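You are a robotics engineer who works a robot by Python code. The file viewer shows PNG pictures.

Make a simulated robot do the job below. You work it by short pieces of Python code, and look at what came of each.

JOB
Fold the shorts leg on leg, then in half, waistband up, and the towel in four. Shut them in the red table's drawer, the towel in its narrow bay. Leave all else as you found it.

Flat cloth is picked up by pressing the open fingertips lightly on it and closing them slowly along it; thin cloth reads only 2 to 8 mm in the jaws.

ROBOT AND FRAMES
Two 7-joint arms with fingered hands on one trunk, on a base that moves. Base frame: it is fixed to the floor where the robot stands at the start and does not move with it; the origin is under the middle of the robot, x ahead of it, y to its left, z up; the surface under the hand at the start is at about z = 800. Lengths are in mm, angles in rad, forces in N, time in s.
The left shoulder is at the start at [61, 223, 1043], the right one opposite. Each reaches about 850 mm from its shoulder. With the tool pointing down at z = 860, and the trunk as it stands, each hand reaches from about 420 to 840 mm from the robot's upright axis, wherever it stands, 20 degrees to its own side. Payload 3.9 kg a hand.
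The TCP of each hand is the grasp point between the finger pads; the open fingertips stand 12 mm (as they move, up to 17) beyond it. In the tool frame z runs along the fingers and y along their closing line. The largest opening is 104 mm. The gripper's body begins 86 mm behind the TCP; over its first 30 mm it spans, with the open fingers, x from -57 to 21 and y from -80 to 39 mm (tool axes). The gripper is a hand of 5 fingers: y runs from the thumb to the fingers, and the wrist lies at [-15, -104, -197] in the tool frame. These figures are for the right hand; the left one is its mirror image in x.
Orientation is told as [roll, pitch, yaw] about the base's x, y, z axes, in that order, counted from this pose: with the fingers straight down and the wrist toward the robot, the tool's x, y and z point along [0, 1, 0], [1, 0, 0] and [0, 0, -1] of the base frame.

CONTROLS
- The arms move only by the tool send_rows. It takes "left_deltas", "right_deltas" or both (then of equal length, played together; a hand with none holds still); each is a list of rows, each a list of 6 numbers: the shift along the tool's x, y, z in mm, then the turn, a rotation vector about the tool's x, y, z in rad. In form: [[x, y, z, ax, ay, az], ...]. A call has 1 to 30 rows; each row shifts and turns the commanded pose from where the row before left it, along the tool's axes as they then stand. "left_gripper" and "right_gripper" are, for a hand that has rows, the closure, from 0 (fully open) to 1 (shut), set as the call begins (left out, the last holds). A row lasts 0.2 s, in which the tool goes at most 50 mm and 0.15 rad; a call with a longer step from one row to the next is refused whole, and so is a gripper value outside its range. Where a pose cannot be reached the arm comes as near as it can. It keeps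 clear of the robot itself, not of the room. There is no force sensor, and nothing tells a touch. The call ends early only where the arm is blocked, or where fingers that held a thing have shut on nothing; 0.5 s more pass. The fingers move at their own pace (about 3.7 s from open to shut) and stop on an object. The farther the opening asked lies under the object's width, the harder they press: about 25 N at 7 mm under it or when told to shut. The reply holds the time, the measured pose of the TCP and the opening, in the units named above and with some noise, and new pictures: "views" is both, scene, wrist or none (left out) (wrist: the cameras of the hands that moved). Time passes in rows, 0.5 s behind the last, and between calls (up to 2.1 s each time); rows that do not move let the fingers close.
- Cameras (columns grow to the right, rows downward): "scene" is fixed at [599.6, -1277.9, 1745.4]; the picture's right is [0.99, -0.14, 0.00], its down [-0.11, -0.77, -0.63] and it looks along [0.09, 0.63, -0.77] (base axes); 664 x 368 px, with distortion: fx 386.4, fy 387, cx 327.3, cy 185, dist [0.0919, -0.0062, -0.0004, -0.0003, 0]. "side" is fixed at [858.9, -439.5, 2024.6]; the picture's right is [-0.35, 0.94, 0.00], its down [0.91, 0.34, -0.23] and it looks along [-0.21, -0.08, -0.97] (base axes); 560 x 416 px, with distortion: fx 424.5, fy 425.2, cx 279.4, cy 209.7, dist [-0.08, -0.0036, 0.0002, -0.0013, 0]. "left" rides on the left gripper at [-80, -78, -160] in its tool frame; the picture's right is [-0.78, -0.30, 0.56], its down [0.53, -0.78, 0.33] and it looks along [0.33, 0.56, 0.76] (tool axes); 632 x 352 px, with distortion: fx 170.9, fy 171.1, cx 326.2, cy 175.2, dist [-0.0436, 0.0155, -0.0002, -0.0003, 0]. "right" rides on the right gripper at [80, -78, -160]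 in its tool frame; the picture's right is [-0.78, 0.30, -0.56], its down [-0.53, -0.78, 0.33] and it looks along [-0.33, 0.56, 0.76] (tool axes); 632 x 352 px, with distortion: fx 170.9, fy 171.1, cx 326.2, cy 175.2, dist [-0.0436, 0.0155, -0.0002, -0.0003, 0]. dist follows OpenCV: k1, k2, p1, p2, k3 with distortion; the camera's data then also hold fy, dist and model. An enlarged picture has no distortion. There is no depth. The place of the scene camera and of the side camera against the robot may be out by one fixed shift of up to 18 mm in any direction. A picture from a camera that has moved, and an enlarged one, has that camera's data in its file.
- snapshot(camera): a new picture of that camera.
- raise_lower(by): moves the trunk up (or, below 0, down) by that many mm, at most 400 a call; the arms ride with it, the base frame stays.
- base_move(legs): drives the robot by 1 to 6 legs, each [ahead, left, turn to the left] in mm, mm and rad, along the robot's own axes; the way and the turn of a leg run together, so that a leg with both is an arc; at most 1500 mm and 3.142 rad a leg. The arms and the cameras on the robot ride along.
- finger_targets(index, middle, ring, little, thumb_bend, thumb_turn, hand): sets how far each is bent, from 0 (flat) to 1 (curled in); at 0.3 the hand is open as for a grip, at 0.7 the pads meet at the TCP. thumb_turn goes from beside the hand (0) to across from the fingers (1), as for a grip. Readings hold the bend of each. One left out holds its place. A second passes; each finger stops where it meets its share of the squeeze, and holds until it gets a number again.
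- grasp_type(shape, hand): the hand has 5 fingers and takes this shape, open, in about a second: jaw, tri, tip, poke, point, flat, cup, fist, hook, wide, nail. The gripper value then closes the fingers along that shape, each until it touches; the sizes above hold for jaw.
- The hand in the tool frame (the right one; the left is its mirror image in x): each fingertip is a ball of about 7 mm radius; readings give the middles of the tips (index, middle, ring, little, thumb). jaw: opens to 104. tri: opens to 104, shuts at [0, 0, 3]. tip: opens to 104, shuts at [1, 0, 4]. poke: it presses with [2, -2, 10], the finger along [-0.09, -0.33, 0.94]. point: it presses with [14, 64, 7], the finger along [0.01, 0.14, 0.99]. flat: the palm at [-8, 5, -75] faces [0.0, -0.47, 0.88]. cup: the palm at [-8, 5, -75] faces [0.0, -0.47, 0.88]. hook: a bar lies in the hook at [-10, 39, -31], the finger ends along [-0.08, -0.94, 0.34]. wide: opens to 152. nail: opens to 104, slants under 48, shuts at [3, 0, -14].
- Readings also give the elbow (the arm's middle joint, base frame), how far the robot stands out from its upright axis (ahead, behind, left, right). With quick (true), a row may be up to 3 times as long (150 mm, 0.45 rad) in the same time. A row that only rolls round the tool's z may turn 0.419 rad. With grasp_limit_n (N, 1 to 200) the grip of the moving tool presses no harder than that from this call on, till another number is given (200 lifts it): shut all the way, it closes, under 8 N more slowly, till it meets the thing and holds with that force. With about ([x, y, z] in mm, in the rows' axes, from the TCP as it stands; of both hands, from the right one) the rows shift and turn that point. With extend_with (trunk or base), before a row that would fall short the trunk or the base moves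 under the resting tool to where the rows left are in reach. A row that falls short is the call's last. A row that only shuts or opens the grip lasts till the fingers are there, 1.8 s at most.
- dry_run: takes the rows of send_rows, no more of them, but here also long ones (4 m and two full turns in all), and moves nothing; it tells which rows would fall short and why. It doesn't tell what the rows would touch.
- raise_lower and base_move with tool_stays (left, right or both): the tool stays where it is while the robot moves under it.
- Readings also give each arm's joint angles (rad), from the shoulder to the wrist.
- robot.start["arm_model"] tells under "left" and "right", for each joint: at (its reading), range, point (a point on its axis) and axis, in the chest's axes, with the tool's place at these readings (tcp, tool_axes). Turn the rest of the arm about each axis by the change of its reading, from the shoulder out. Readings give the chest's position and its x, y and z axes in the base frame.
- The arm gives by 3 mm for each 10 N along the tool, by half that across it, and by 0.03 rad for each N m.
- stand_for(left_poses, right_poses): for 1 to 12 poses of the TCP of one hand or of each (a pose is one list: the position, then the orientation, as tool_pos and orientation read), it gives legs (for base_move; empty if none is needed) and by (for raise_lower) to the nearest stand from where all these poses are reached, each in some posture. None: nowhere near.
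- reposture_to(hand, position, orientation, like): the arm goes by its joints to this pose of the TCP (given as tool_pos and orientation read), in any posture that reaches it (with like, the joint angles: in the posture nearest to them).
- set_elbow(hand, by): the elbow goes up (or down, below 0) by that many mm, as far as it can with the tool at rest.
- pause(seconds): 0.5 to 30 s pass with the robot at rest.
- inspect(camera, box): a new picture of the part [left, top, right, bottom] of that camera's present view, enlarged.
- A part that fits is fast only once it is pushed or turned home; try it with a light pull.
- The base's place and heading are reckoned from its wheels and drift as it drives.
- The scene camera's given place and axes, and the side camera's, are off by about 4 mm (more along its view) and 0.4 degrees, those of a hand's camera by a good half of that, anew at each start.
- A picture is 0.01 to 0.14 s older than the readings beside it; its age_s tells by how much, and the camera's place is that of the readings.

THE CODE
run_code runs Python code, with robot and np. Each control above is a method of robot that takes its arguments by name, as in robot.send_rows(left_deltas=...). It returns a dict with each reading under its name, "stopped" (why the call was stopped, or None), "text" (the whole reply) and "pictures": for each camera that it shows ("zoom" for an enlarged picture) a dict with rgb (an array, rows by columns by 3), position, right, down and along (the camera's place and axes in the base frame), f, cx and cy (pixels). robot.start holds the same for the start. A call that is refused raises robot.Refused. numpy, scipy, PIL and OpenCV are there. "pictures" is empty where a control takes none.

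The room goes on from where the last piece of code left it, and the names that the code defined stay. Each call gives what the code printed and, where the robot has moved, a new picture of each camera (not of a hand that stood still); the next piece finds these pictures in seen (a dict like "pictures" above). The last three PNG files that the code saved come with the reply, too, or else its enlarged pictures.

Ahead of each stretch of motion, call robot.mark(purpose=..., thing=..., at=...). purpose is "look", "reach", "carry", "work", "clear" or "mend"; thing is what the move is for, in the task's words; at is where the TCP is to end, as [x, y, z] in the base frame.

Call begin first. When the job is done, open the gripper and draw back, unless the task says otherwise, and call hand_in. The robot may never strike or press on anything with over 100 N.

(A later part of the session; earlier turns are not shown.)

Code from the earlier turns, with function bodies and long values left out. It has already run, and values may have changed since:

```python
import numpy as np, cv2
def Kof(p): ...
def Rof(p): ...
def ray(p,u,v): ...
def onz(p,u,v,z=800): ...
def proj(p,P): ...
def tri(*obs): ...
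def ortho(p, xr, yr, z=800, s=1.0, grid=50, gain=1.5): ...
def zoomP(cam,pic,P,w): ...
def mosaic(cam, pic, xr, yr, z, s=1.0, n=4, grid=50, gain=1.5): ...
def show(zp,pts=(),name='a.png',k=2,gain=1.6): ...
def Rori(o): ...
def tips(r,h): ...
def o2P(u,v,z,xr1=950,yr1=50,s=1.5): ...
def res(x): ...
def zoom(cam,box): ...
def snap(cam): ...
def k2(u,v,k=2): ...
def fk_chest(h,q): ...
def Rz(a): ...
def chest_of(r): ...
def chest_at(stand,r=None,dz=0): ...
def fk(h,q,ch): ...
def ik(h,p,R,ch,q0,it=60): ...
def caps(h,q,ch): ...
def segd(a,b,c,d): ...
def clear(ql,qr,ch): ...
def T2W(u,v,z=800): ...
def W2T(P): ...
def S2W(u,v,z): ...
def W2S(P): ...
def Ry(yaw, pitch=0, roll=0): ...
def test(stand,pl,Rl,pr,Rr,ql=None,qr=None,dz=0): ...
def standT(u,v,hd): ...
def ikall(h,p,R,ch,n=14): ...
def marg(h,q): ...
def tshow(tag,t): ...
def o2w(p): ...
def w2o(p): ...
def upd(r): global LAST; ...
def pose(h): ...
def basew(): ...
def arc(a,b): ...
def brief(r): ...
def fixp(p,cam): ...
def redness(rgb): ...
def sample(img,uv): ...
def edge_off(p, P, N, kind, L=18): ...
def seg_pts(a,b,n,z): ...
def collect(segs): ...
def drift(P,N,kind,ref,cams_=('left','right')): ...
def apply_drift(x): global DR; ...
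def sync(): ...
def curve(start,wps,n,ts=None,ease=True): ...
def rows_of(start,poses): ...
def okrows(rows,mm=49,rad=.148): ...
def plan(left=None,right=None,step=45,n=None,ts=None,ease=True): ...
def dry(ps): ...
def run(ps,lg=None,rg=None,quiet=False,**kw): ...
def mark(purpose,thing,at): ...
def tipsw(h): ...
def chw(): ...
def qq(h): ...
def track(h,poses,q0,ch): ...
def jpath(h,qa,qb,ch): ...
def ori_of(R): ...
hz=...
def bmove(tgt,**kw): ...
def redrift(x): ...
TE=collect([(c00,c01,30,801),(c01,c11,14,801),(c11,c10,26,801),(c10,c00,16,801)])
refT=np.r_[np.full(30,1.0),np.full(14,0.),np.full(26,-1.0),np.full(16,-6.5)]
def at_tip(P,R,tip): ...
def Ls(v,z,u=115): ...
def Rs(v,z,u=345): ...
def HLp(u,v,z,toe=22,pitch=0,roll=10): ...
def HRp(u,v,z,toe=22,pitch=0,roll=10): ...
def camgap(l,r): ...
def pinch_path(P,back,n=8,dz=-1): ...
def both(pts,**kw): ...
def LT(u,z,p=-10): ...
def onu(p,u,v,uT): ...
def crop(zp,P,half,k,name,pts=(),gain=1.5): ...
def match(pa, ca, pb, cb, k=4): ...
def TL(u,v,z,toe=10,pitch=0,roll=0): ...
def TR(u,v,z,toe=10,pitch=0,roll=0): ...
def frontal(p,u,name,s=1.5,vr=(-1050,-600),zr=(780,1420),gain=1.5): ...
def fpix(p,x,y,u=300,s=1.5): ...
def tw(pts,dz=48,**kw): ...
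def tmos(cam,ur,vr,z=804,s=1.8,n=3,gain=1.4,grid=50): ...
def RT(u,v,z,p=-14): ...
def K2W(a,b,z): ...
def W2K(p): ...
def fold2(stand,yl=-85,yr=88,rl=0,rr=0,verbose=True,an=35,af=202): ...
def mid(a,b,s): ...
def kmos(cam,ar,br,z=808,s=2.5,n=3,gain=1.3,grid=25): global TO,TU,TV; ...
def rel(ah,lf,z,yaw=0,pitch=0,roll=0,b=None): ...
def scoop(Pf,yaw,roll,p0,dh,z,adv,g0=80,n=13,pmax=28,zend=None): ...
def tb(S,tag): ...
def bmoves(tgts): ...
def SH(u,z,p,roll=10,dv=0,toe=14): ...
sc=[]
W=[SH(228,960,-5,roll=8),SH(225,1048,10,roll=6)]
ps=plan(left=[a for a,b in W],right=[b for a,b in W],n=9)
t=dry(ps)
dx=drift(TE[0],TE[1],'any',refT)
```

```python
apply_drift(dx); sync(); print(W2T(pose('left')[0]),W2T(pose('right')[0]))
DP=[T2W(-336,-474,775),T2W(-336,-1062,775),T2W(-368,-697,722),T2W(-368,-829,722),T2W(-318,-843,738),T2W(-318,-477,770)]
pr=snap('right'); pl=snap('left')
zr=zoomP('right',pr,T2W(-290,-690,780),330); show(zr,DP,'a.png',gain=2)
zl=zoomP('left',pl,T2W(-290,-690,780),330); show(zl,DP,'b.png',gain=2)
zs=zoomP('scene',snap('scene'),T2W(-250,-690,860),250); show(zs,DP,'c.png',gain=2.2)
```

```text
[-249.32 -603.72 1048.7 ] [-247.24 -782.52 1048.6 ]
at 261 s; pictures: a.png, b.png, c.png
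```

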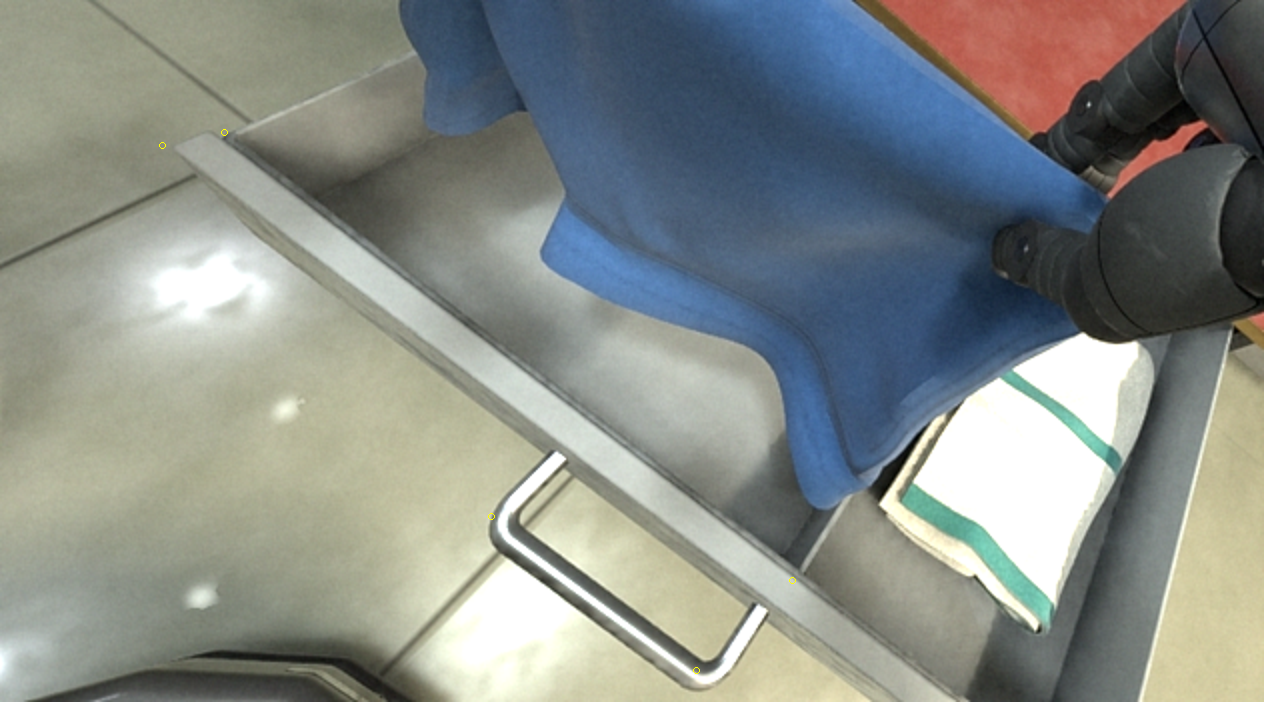

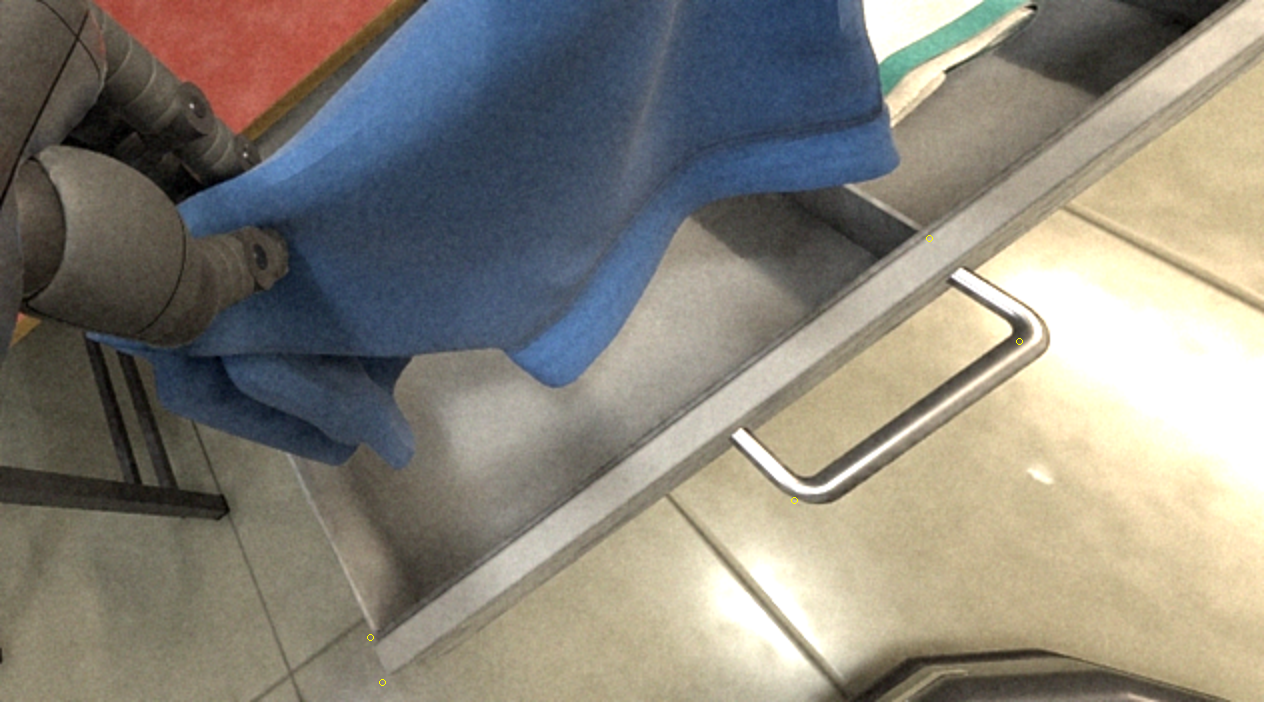

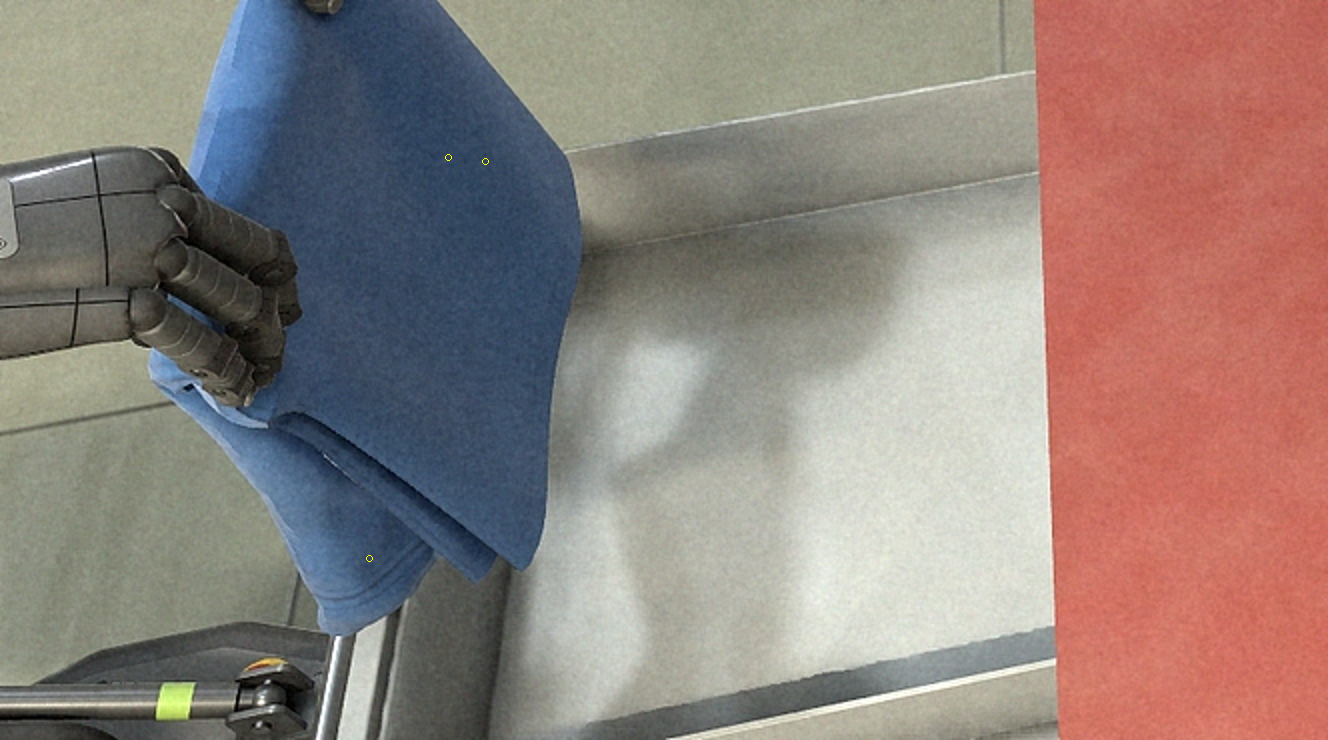

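```python
def T3(*o):
    r_=tri(*[(p,*k2(u,v)) for p,u,v in o]); P=r_[0] if isinstance(r_,tuple) else r_
    return W2T(P)
print('corner',T3((zr,175,148),(zl,386,674)))
print('post L',T3((zr,560,457),(zl,738,433)),'post R',T3((zr,760,607),(zl,956,273)))
print('waist R',T3((zr,820,505),(zl,897,168),(zs,325,632)))
print('waist L',T3((zr,543,258),(zl,560,385)))
print('hem L',T3((zr,428,125),(zl,400,467)))
for z in(830,845,860): print(z,'hem R',W2T(onz(zs,*k2(527,570),z)),W2T(onz(zs,*k2(478,580),z)),'hem far',W2T(onz(zs,*k2(580,220),z)))
print(T3.__name__, [W2T(onz(zr,*k2(u,v),738)) for u,v in((815,545),)],[W2T(onz(zl,*k2(u,v),738)) for u,v in((885,210),)])
```

```text
corner [-334.18 -478.98  777.41]
post L [-335.2  -700.74  728.84] post R [-334.83 -836.57  733.65]
waist R [-305.57 -811.81  853.84]
waist L [-294.61 -644.46  850.86]
hem L [-277.87 -555.69  834.42]
830 hem R [-233.93 -787.18  830.  ] [-255.69 -787.39  830.  ] hem far [-231.2  -582.34  830.  ]
845 hem R [-226.64 -796.21  845.  ] [-248.04 -796.41  845.  ] hem far [-223.96 -594.74  845.  ]
860 hem R [-219.36 -805.24  860.  ] [-240.4  -805.44  860.  ] hem far [-216.72 -607.14  860.  ]
T3 [array([-299.37, -842.99,  738.  ])] [array([-297.27, -843.63,  738.  ])]
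at 261 s; pictures: none, as the robot has not moved
```

```python
dv=-453
W=[SH(u,z,p,roll=ro,dv=dv,toe=to) for u,z,p,ro,to in((-238,985,10,6,14),(-236,915,8,6,13),(-205,874,6,7,12),(-163,832,4,8,11),(-124,782,3,8,10),(-102,742,4,8,10),(-97,720,5,8,10))]
ps=plan(left=[a for a,b in W],right=[b for a,b in W],n=18); t=dry(ps); print([int(camgap(a,b)) for a,b in zip(ps['left'],ps['right'])])
if 'every row' in t:
    mark('carry','shorts',W[-1][1][0]); run(ps)
    zs=zoomP('scene',snap('scene'),T2W(-170,-690,720),200); show(zs,(),'a.png',gain=2.2)
    tmos('side',(-380,20),(-900,-420),z=690,s=1.9,gain=1.9).save('b.png')
    zr=zoomP('right',snap('right'),T2W(-180,-660,690),460); show(zr,(),'c.png',gain=2)
```

```text
18 rows: every row is in reach
left fingertips at the last pose, as now bent (base frame): [[228.0, -564.0, 717.0], [230.0, -544.0, 714.0], [229.0, -529.0, 717.0], [261.0, -516.0, 729.0], [211.0, -556.0, 715.0]]
right fingertips at the last pose, as now bent (base frame): [[242.0, -727.0, 717.0], [246.0, -742.0, 715.0], [248.0, -762.0, 716.0], [251.0, -778.0, 726.0], [226.0, -736.0, 716.0]]
[108, 108, 108, 108, 106, 104, 102, 102, 101, 101, 101, 100, 98, 97, 97, 98, 98, 99]
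t 265.5 stopped: None base [-436.8, -704.3, 0.093]
left [ 223.2 -561.1  720.9] [-8.2 -5.1 -5.6] w 0.0 q [ 1.29  0.46 -1.25  1.31  0.78 -0.89  0.77] el [-138.0, -323.0, 918.1]
right [ 239.1 -739.5  720.5] [ 7.9 -5.2 14.3] w 0.0 q [ 1.15  0.42 -1.01  1.34  0.65 -1.    0.68] el [-90.0, -1014.0, 882.0]
left off cmd [0.2 0.1 0.9] [-0.2  -0.08 -0.07]
right off cmd [0.5 0.  0.5] [-0.03 -0.23 -0.12]
at 266 s; pictures: scene, right, left, side, a.png, b.png, c.png
```

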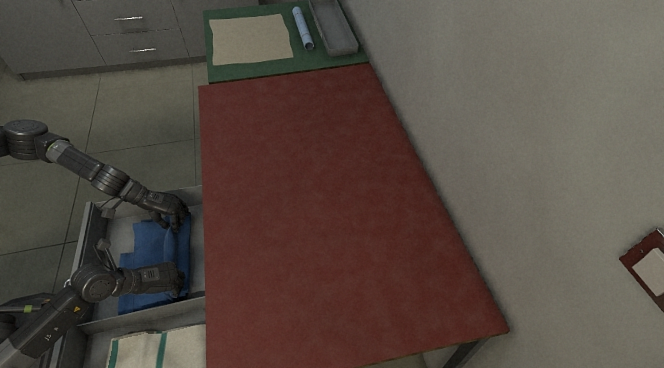

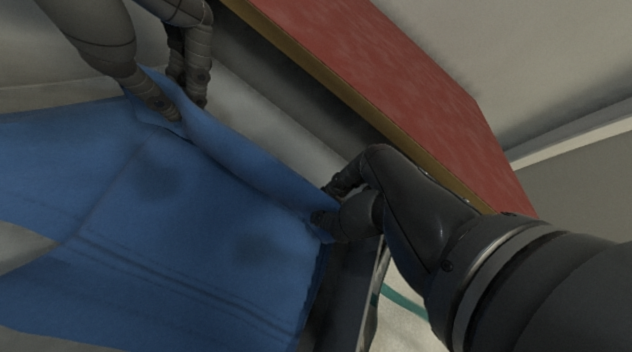

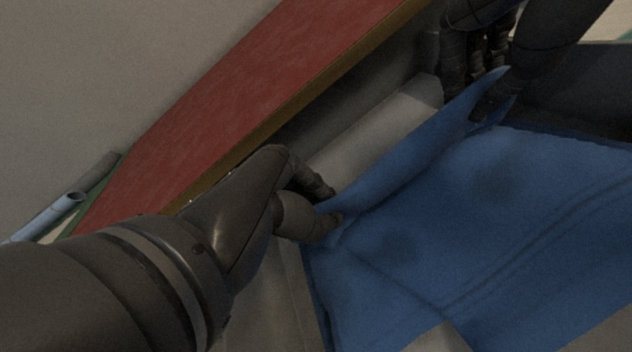

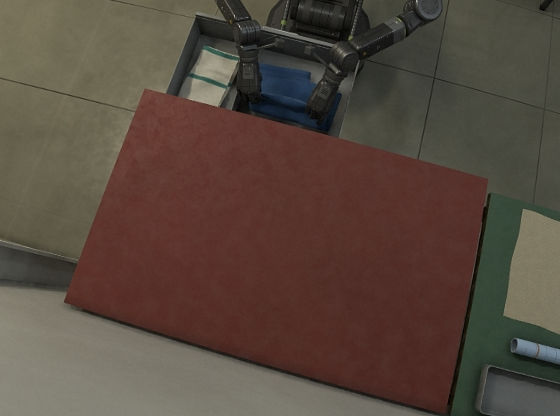

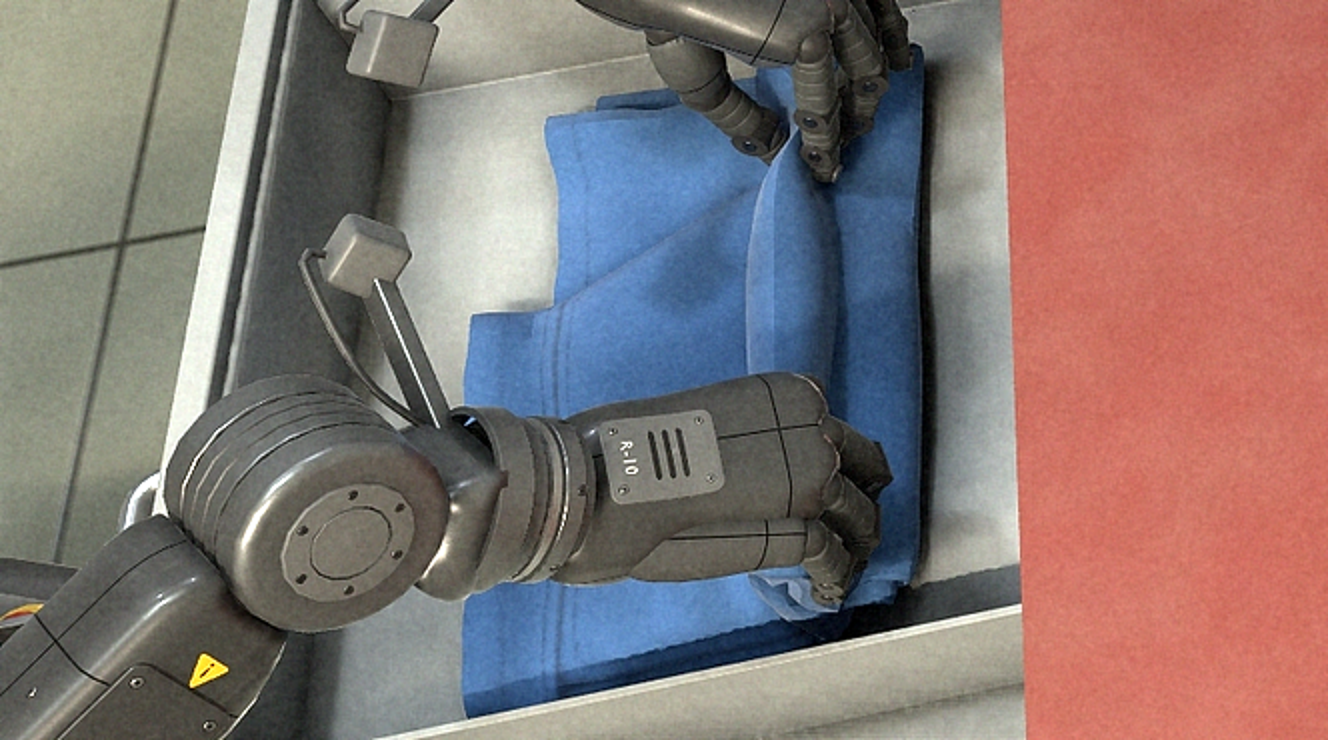

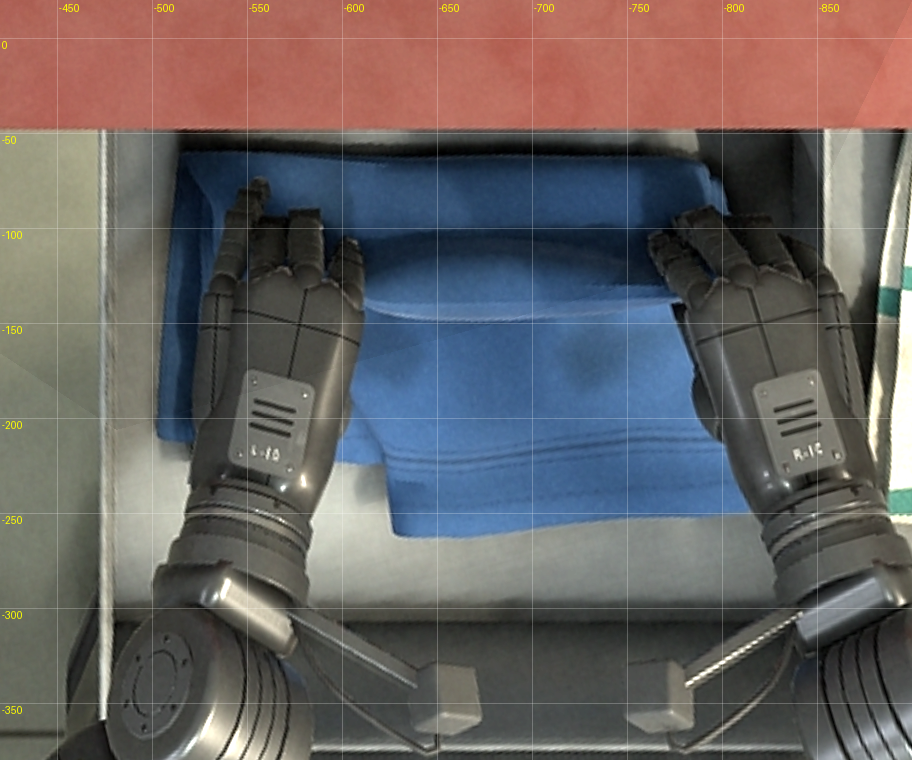

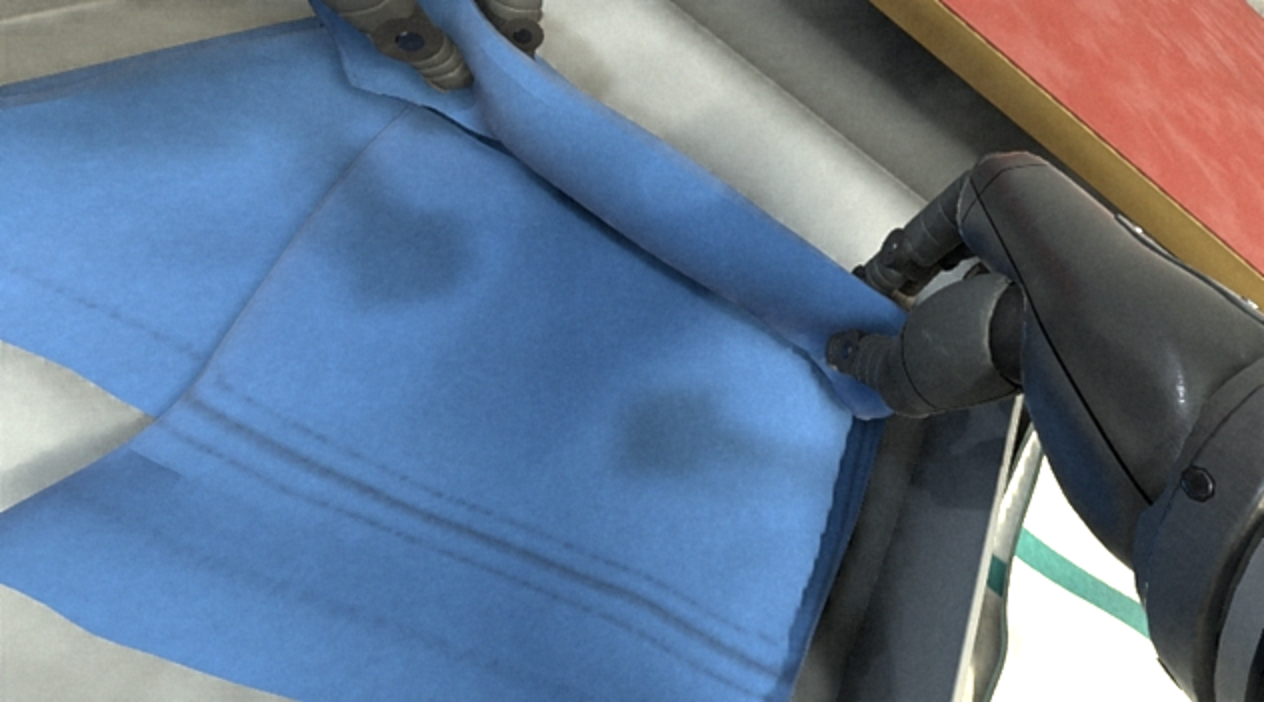

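```python
W=[SH(u,z,p,roll=ro,dv=dv,toe=to) for u,z,p,ro,to in((-125,790,3,8,10),(-175,860,0,8,10),(-230,905,-3,8,10),(-297,900,-5,8,10))]
ps=plan(left=[a for a,b in W],right=[b for a,b in W],n=13); t=dry(ps); print([int(camgap(a,b)) for a,b in zip(ps['left'],ps['right'])])
if 'every row' in t:
    mark('mend','shorts',W[-1][1][0]); run(ps)
    zs=zoomP('scene',snap('scene'),T2W(-250,-690,760),200); show(zs,[T2W(u,v,674) for u in(-318,-270,-220) for v in(-500,-660,-800)],'a.png',gain=2.2)
    zd=zoomP('side',snap('side'),T2W(-250,-660,720),170); show(zd,[T2W(u,v,674) for u in(-318,-270,-220) for v in(-500,-660,-800)],'b.png',gain=2)
```

```text
13 rows: every row is in reach
left fingertips at the last pose, as now bent (base frame): [[28.0, -580.0, 897.0], [29.0, -559.0, 893.0], [29.0, -544.0, 896.0], [63.0, -532.0, 903.0], [11.0, -571.0, 897.0]]
right fingertips at the last pose, as now bent (base frame): [[42.0, -742.0, 896.0], [46.0, -758.0, 893.0], [48.0, -777.0, 895.0], [53.0, -793.0, 906.0], [26.0, -751.0, 898.0]]
[99, 98, 97, 97, 96, 95, 94, 93, 91, 90, 90, 89, 89]
t 268.8 stopped: None base [-436.8, -704.3, 0.093]
left [  24.1 -578.3  900.2] [-7.9  4.8 -5.4] w 0.0 q [ 1.53  0.7  -1.11  2.11  1.11 -1.58  1.15] el [-160.0, -256.0, 997.0]
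right [  39.4 -756.9  899.6] [ 8.   4.7 14.5] w 0.0 q [ 1.33  0.61 -0.88  2.13  1.   -1.76  1.09] el [-84.0, -1069.0, 946.0]
left off cmd [0.3 0.3 0.2] [ 0.08 -0.19  0.17]
right off cmd [ 0.1  0.1 -0.4] [ 0.1  -0.29  0.06]
at 270 s; pictures: scene, right, left, side, a.png, b.png
```

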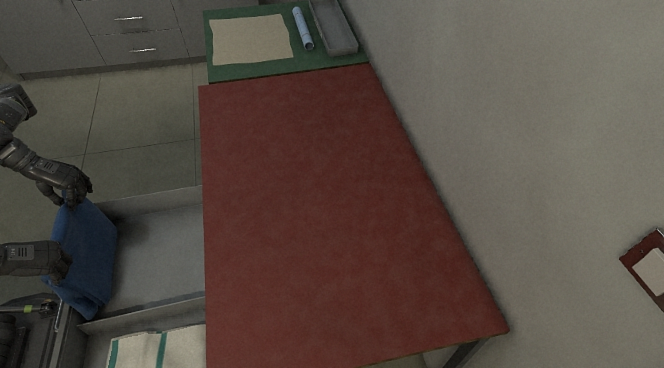

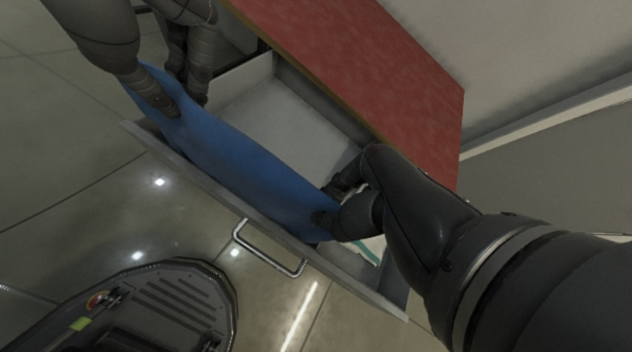

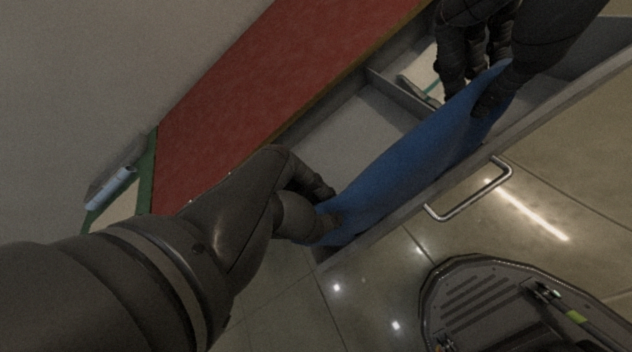

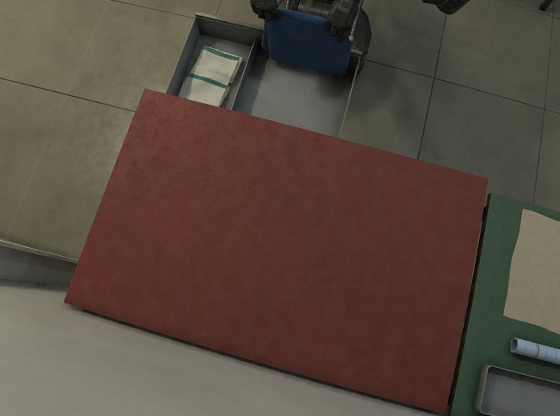

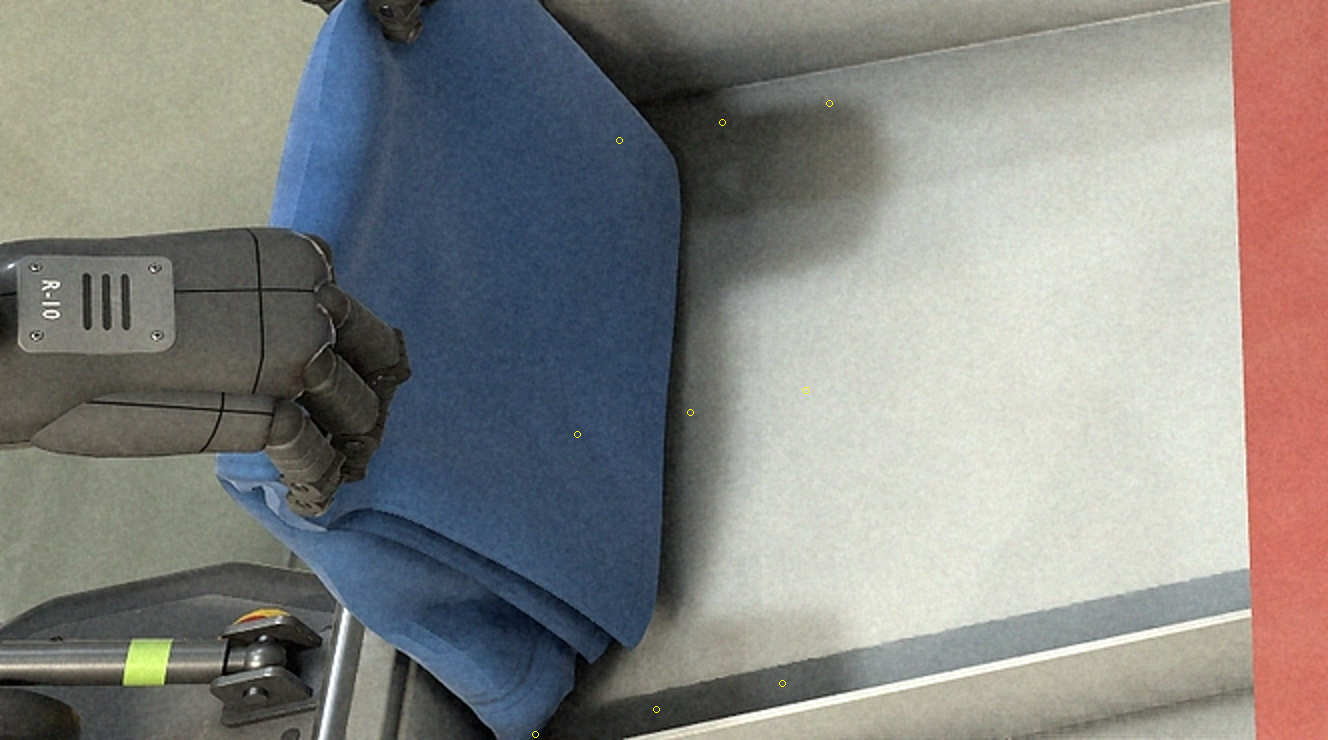

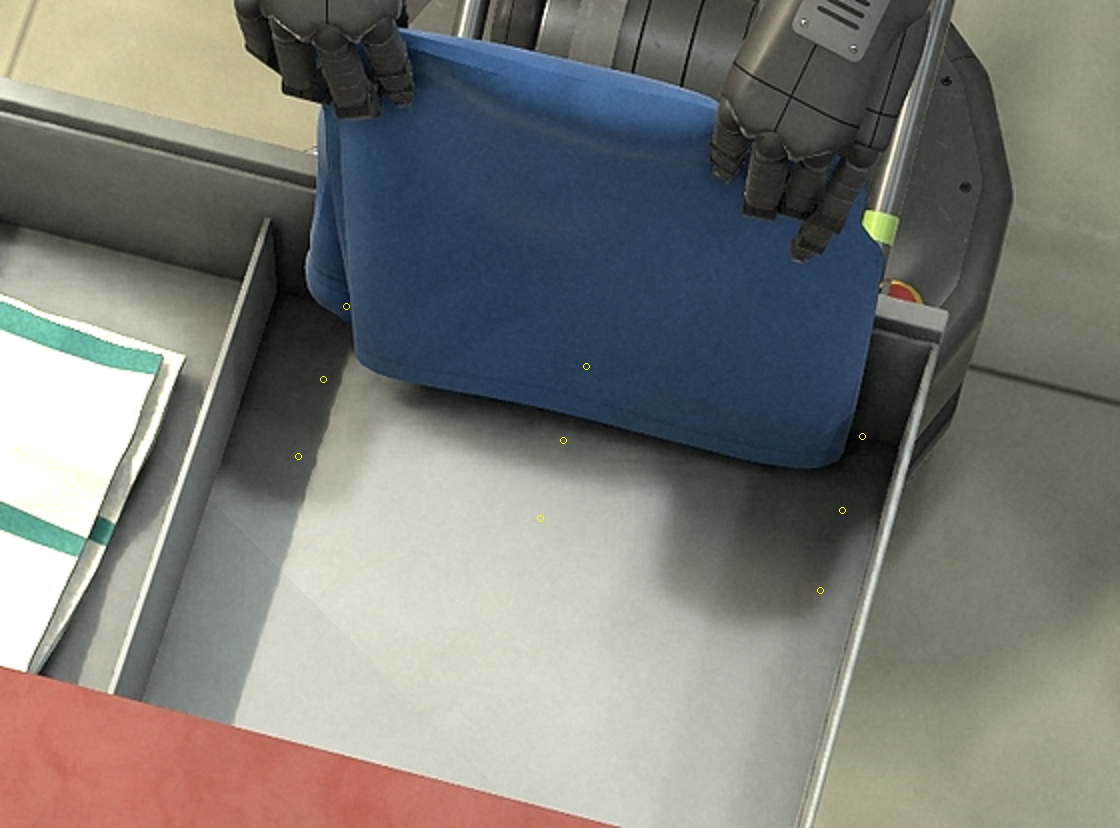

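```python
W=[SH(u,z,p,roll=8,dv=dv,toe=10) for u,z,p in((-294,881,-5),(-278,870,-5),(-243,858,-4),(-194,833,-2),(-144,793,0),(-107,750,2),(-88,716,3))]
ps=plan(left=[a for a,b in W],right=[b for a,b in W],n=15); t=dry(ps)
if 'every row' in t:
    mark('carry','shorts',W[-1][1][0]); run(ps)
    zs=zoomP('scene',snap('scene'),T2W(-170,-690,720),200); show(zs,(),'a.png',gain=2.2)
    tmos('side',(-380,20),(-900,-420),z=690,s=1.9,gain=1.9).save('b.png')
    zr=zoomP('right',snap('right'),T2W(-180,-660,690),520); show(zr,(),'c.png',gain=2)
```

```text
15 rows: every row is in reach
left fingertips at the last pose, as now bent (base frame): [[236.0, -563.0, 713.0], [238.0, -543.0, 709.0], [238.0, -528.0, 712.0], [270.0, -516.0, 724.0], [220.0, -555.0, 711.0]]
right fingertips at the last pose, as now bent (base frame): [[251.0, -726.0, 712.0], [254.0, -742.0, 710.0], [257.0, -761.0, 711.0], [260.0, -777.0, 722.0], [235.0, -737.0, 712.0]]
t 273.8 stopped: None base [-436.8, -704.3, 0.093]
left [ 231.6 -560.4  716. ] [-7.8 -3.1 -5.8] w 0.0 q [ 1.31  0.42 -1.25  1.23  0.83 -0.9   0.71] el [-131.0, -334.0, 920.0]
right [ 247.4 -738.6  716.4] [ 7.9 -3.2 14.5] w 0.0 q [ 1.18  0.4  -1.04  1.26  0.71 -1.    0.65] el [-82.0, -1005.0, 889.0]
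left off cmd [-0.3  0.   0. ] [ 0.2  -0.11 -0.21]
right off cmd [-0.2  0.1  0.4] [-0.04 -0.23  0.05]
at 275 s; pictures: scene, right, left, side, a.png, b.png, c.png
```

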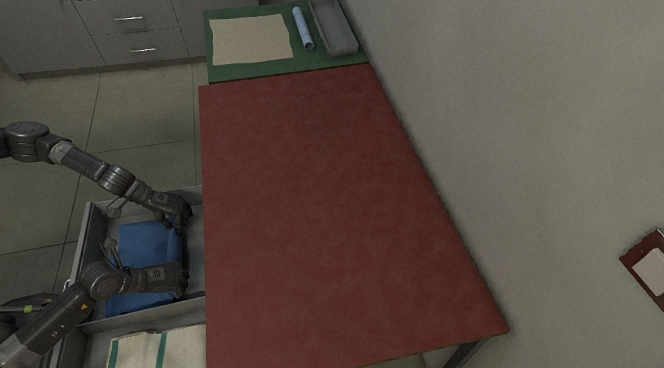

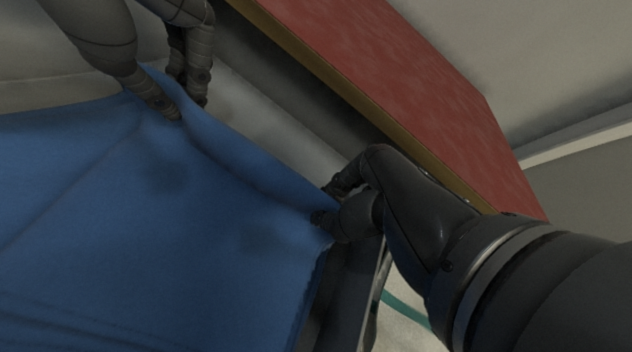

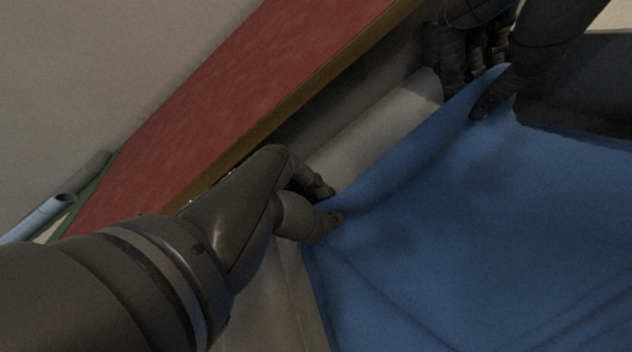

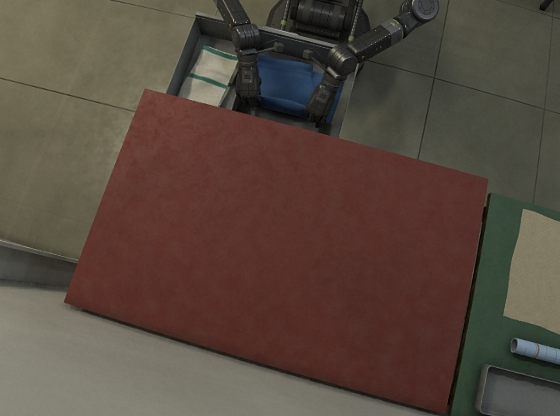

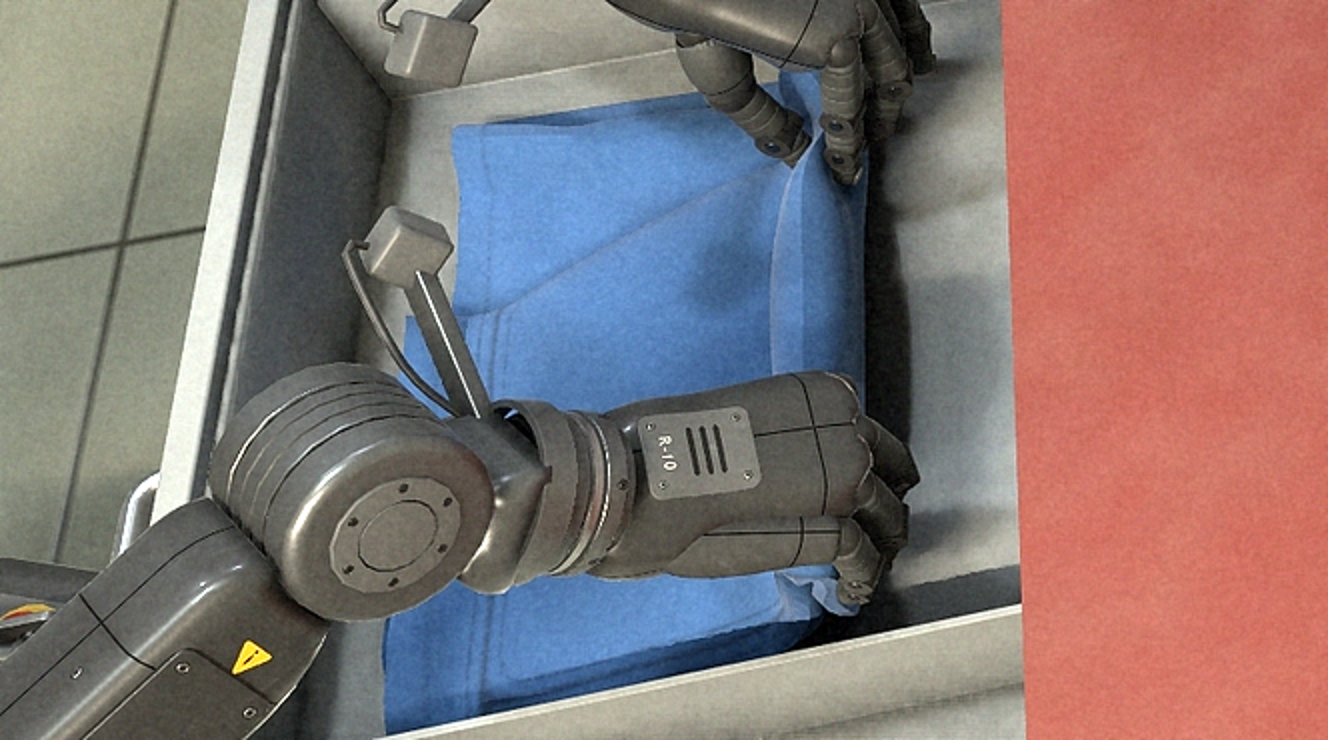

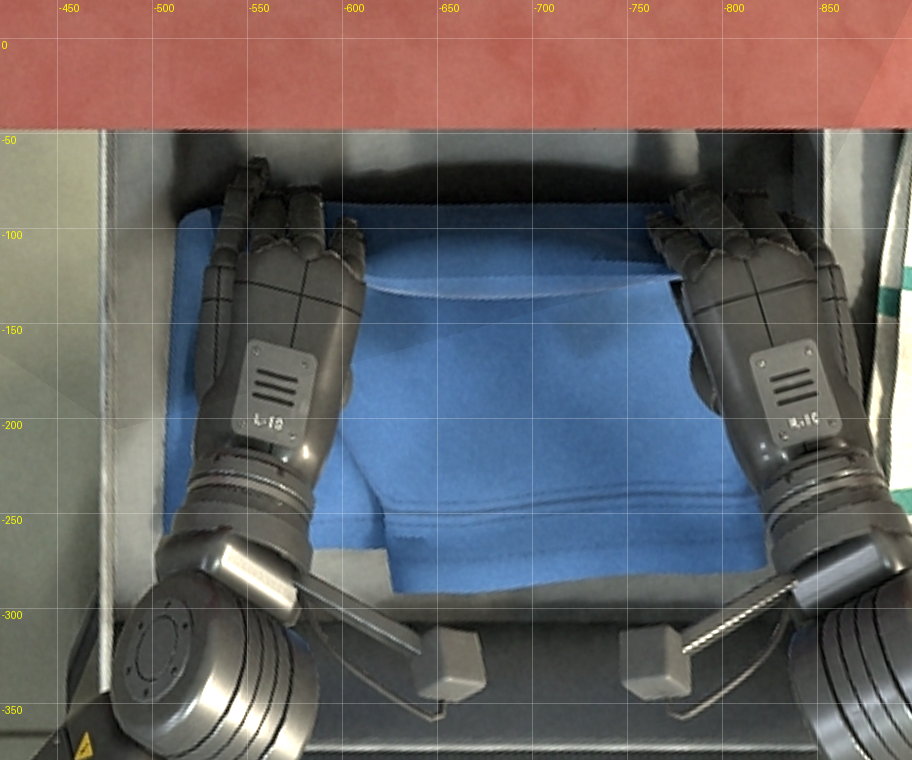

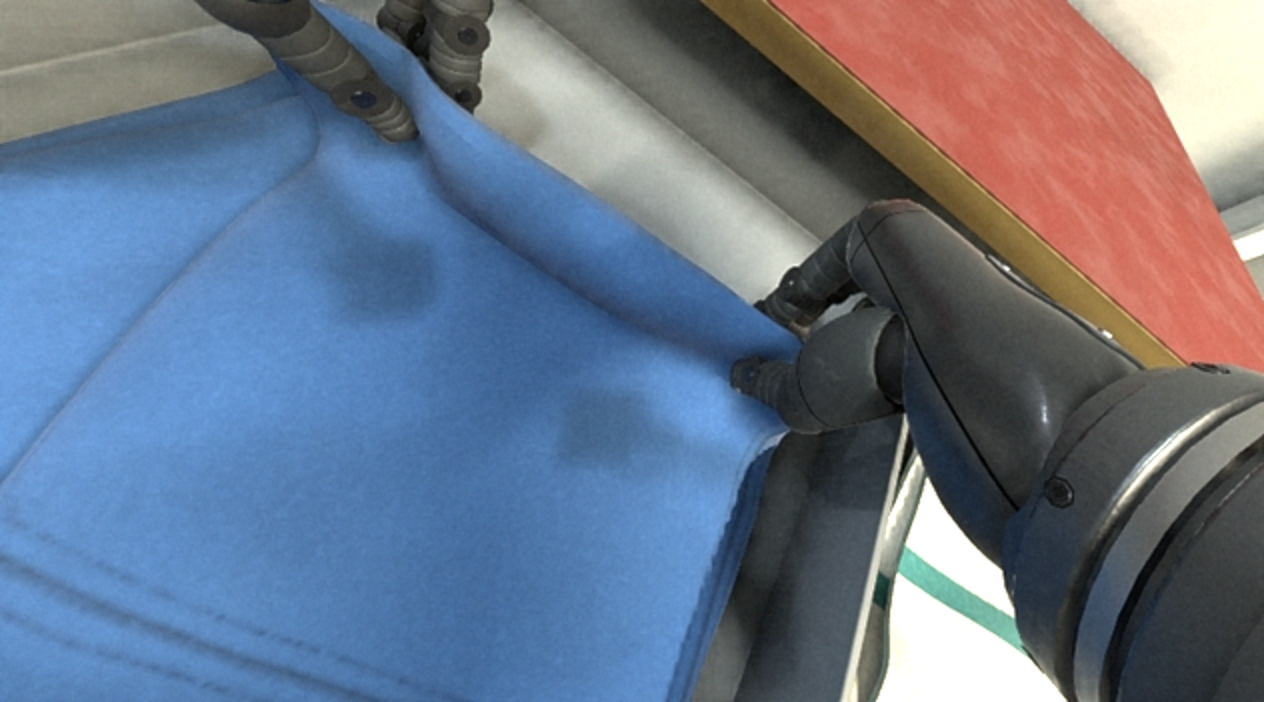

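```python
L,Rr=SH(-84,716,3,roll=8,dv=dv,toe=10)
mark('clear','shorts',Rr[0]); run(plan(left=[L],right=[Rr],n=11,ease=False),lg=.38,rg=.38)
zs=zoomP('scene',snap('scene'),T2W(-170,-690,720),200); show(zs,(),'a.png',gain=2.2)
zl=zoomP('left',snap('left'),T2W(-80,-690,700),360); show(zl,(),'b.png',gain=2.4)
zr=zoomP('right',snap('right'),T2W(-80,-680,700),360); show(zr,(),'c.png',gain=2)
```

```text
t 278.3 stopped: None base [-436.8, -704.3, 0.093]
left [ 236.5 -559.5  716.1] [-7.8 -3.1 -5.7] w 66.0 q [ 1.31  0.41 -1.25  1.2   0.84 -0.89  0.69] el [-129.0, -337.0, 921.0]
right [ 253.  -738.6  716.4] [ 7.8 -3.2 14.4] w 64.1 q [ 1.19  0.39 -1.03  1.23  0.72 -0.99  0.63] el [-80.0, -1002.0, 891.0]
left off cmd [0.6 0.5 0.1] [ 0.2  -0.11 -0.1 ]
right off cmd [ 1.4 -0.2  0.4] [-0.15 -0.26 -0.07]
at 278 s; pictures: scene, right, left, side, a.png, b.png, c.png
```

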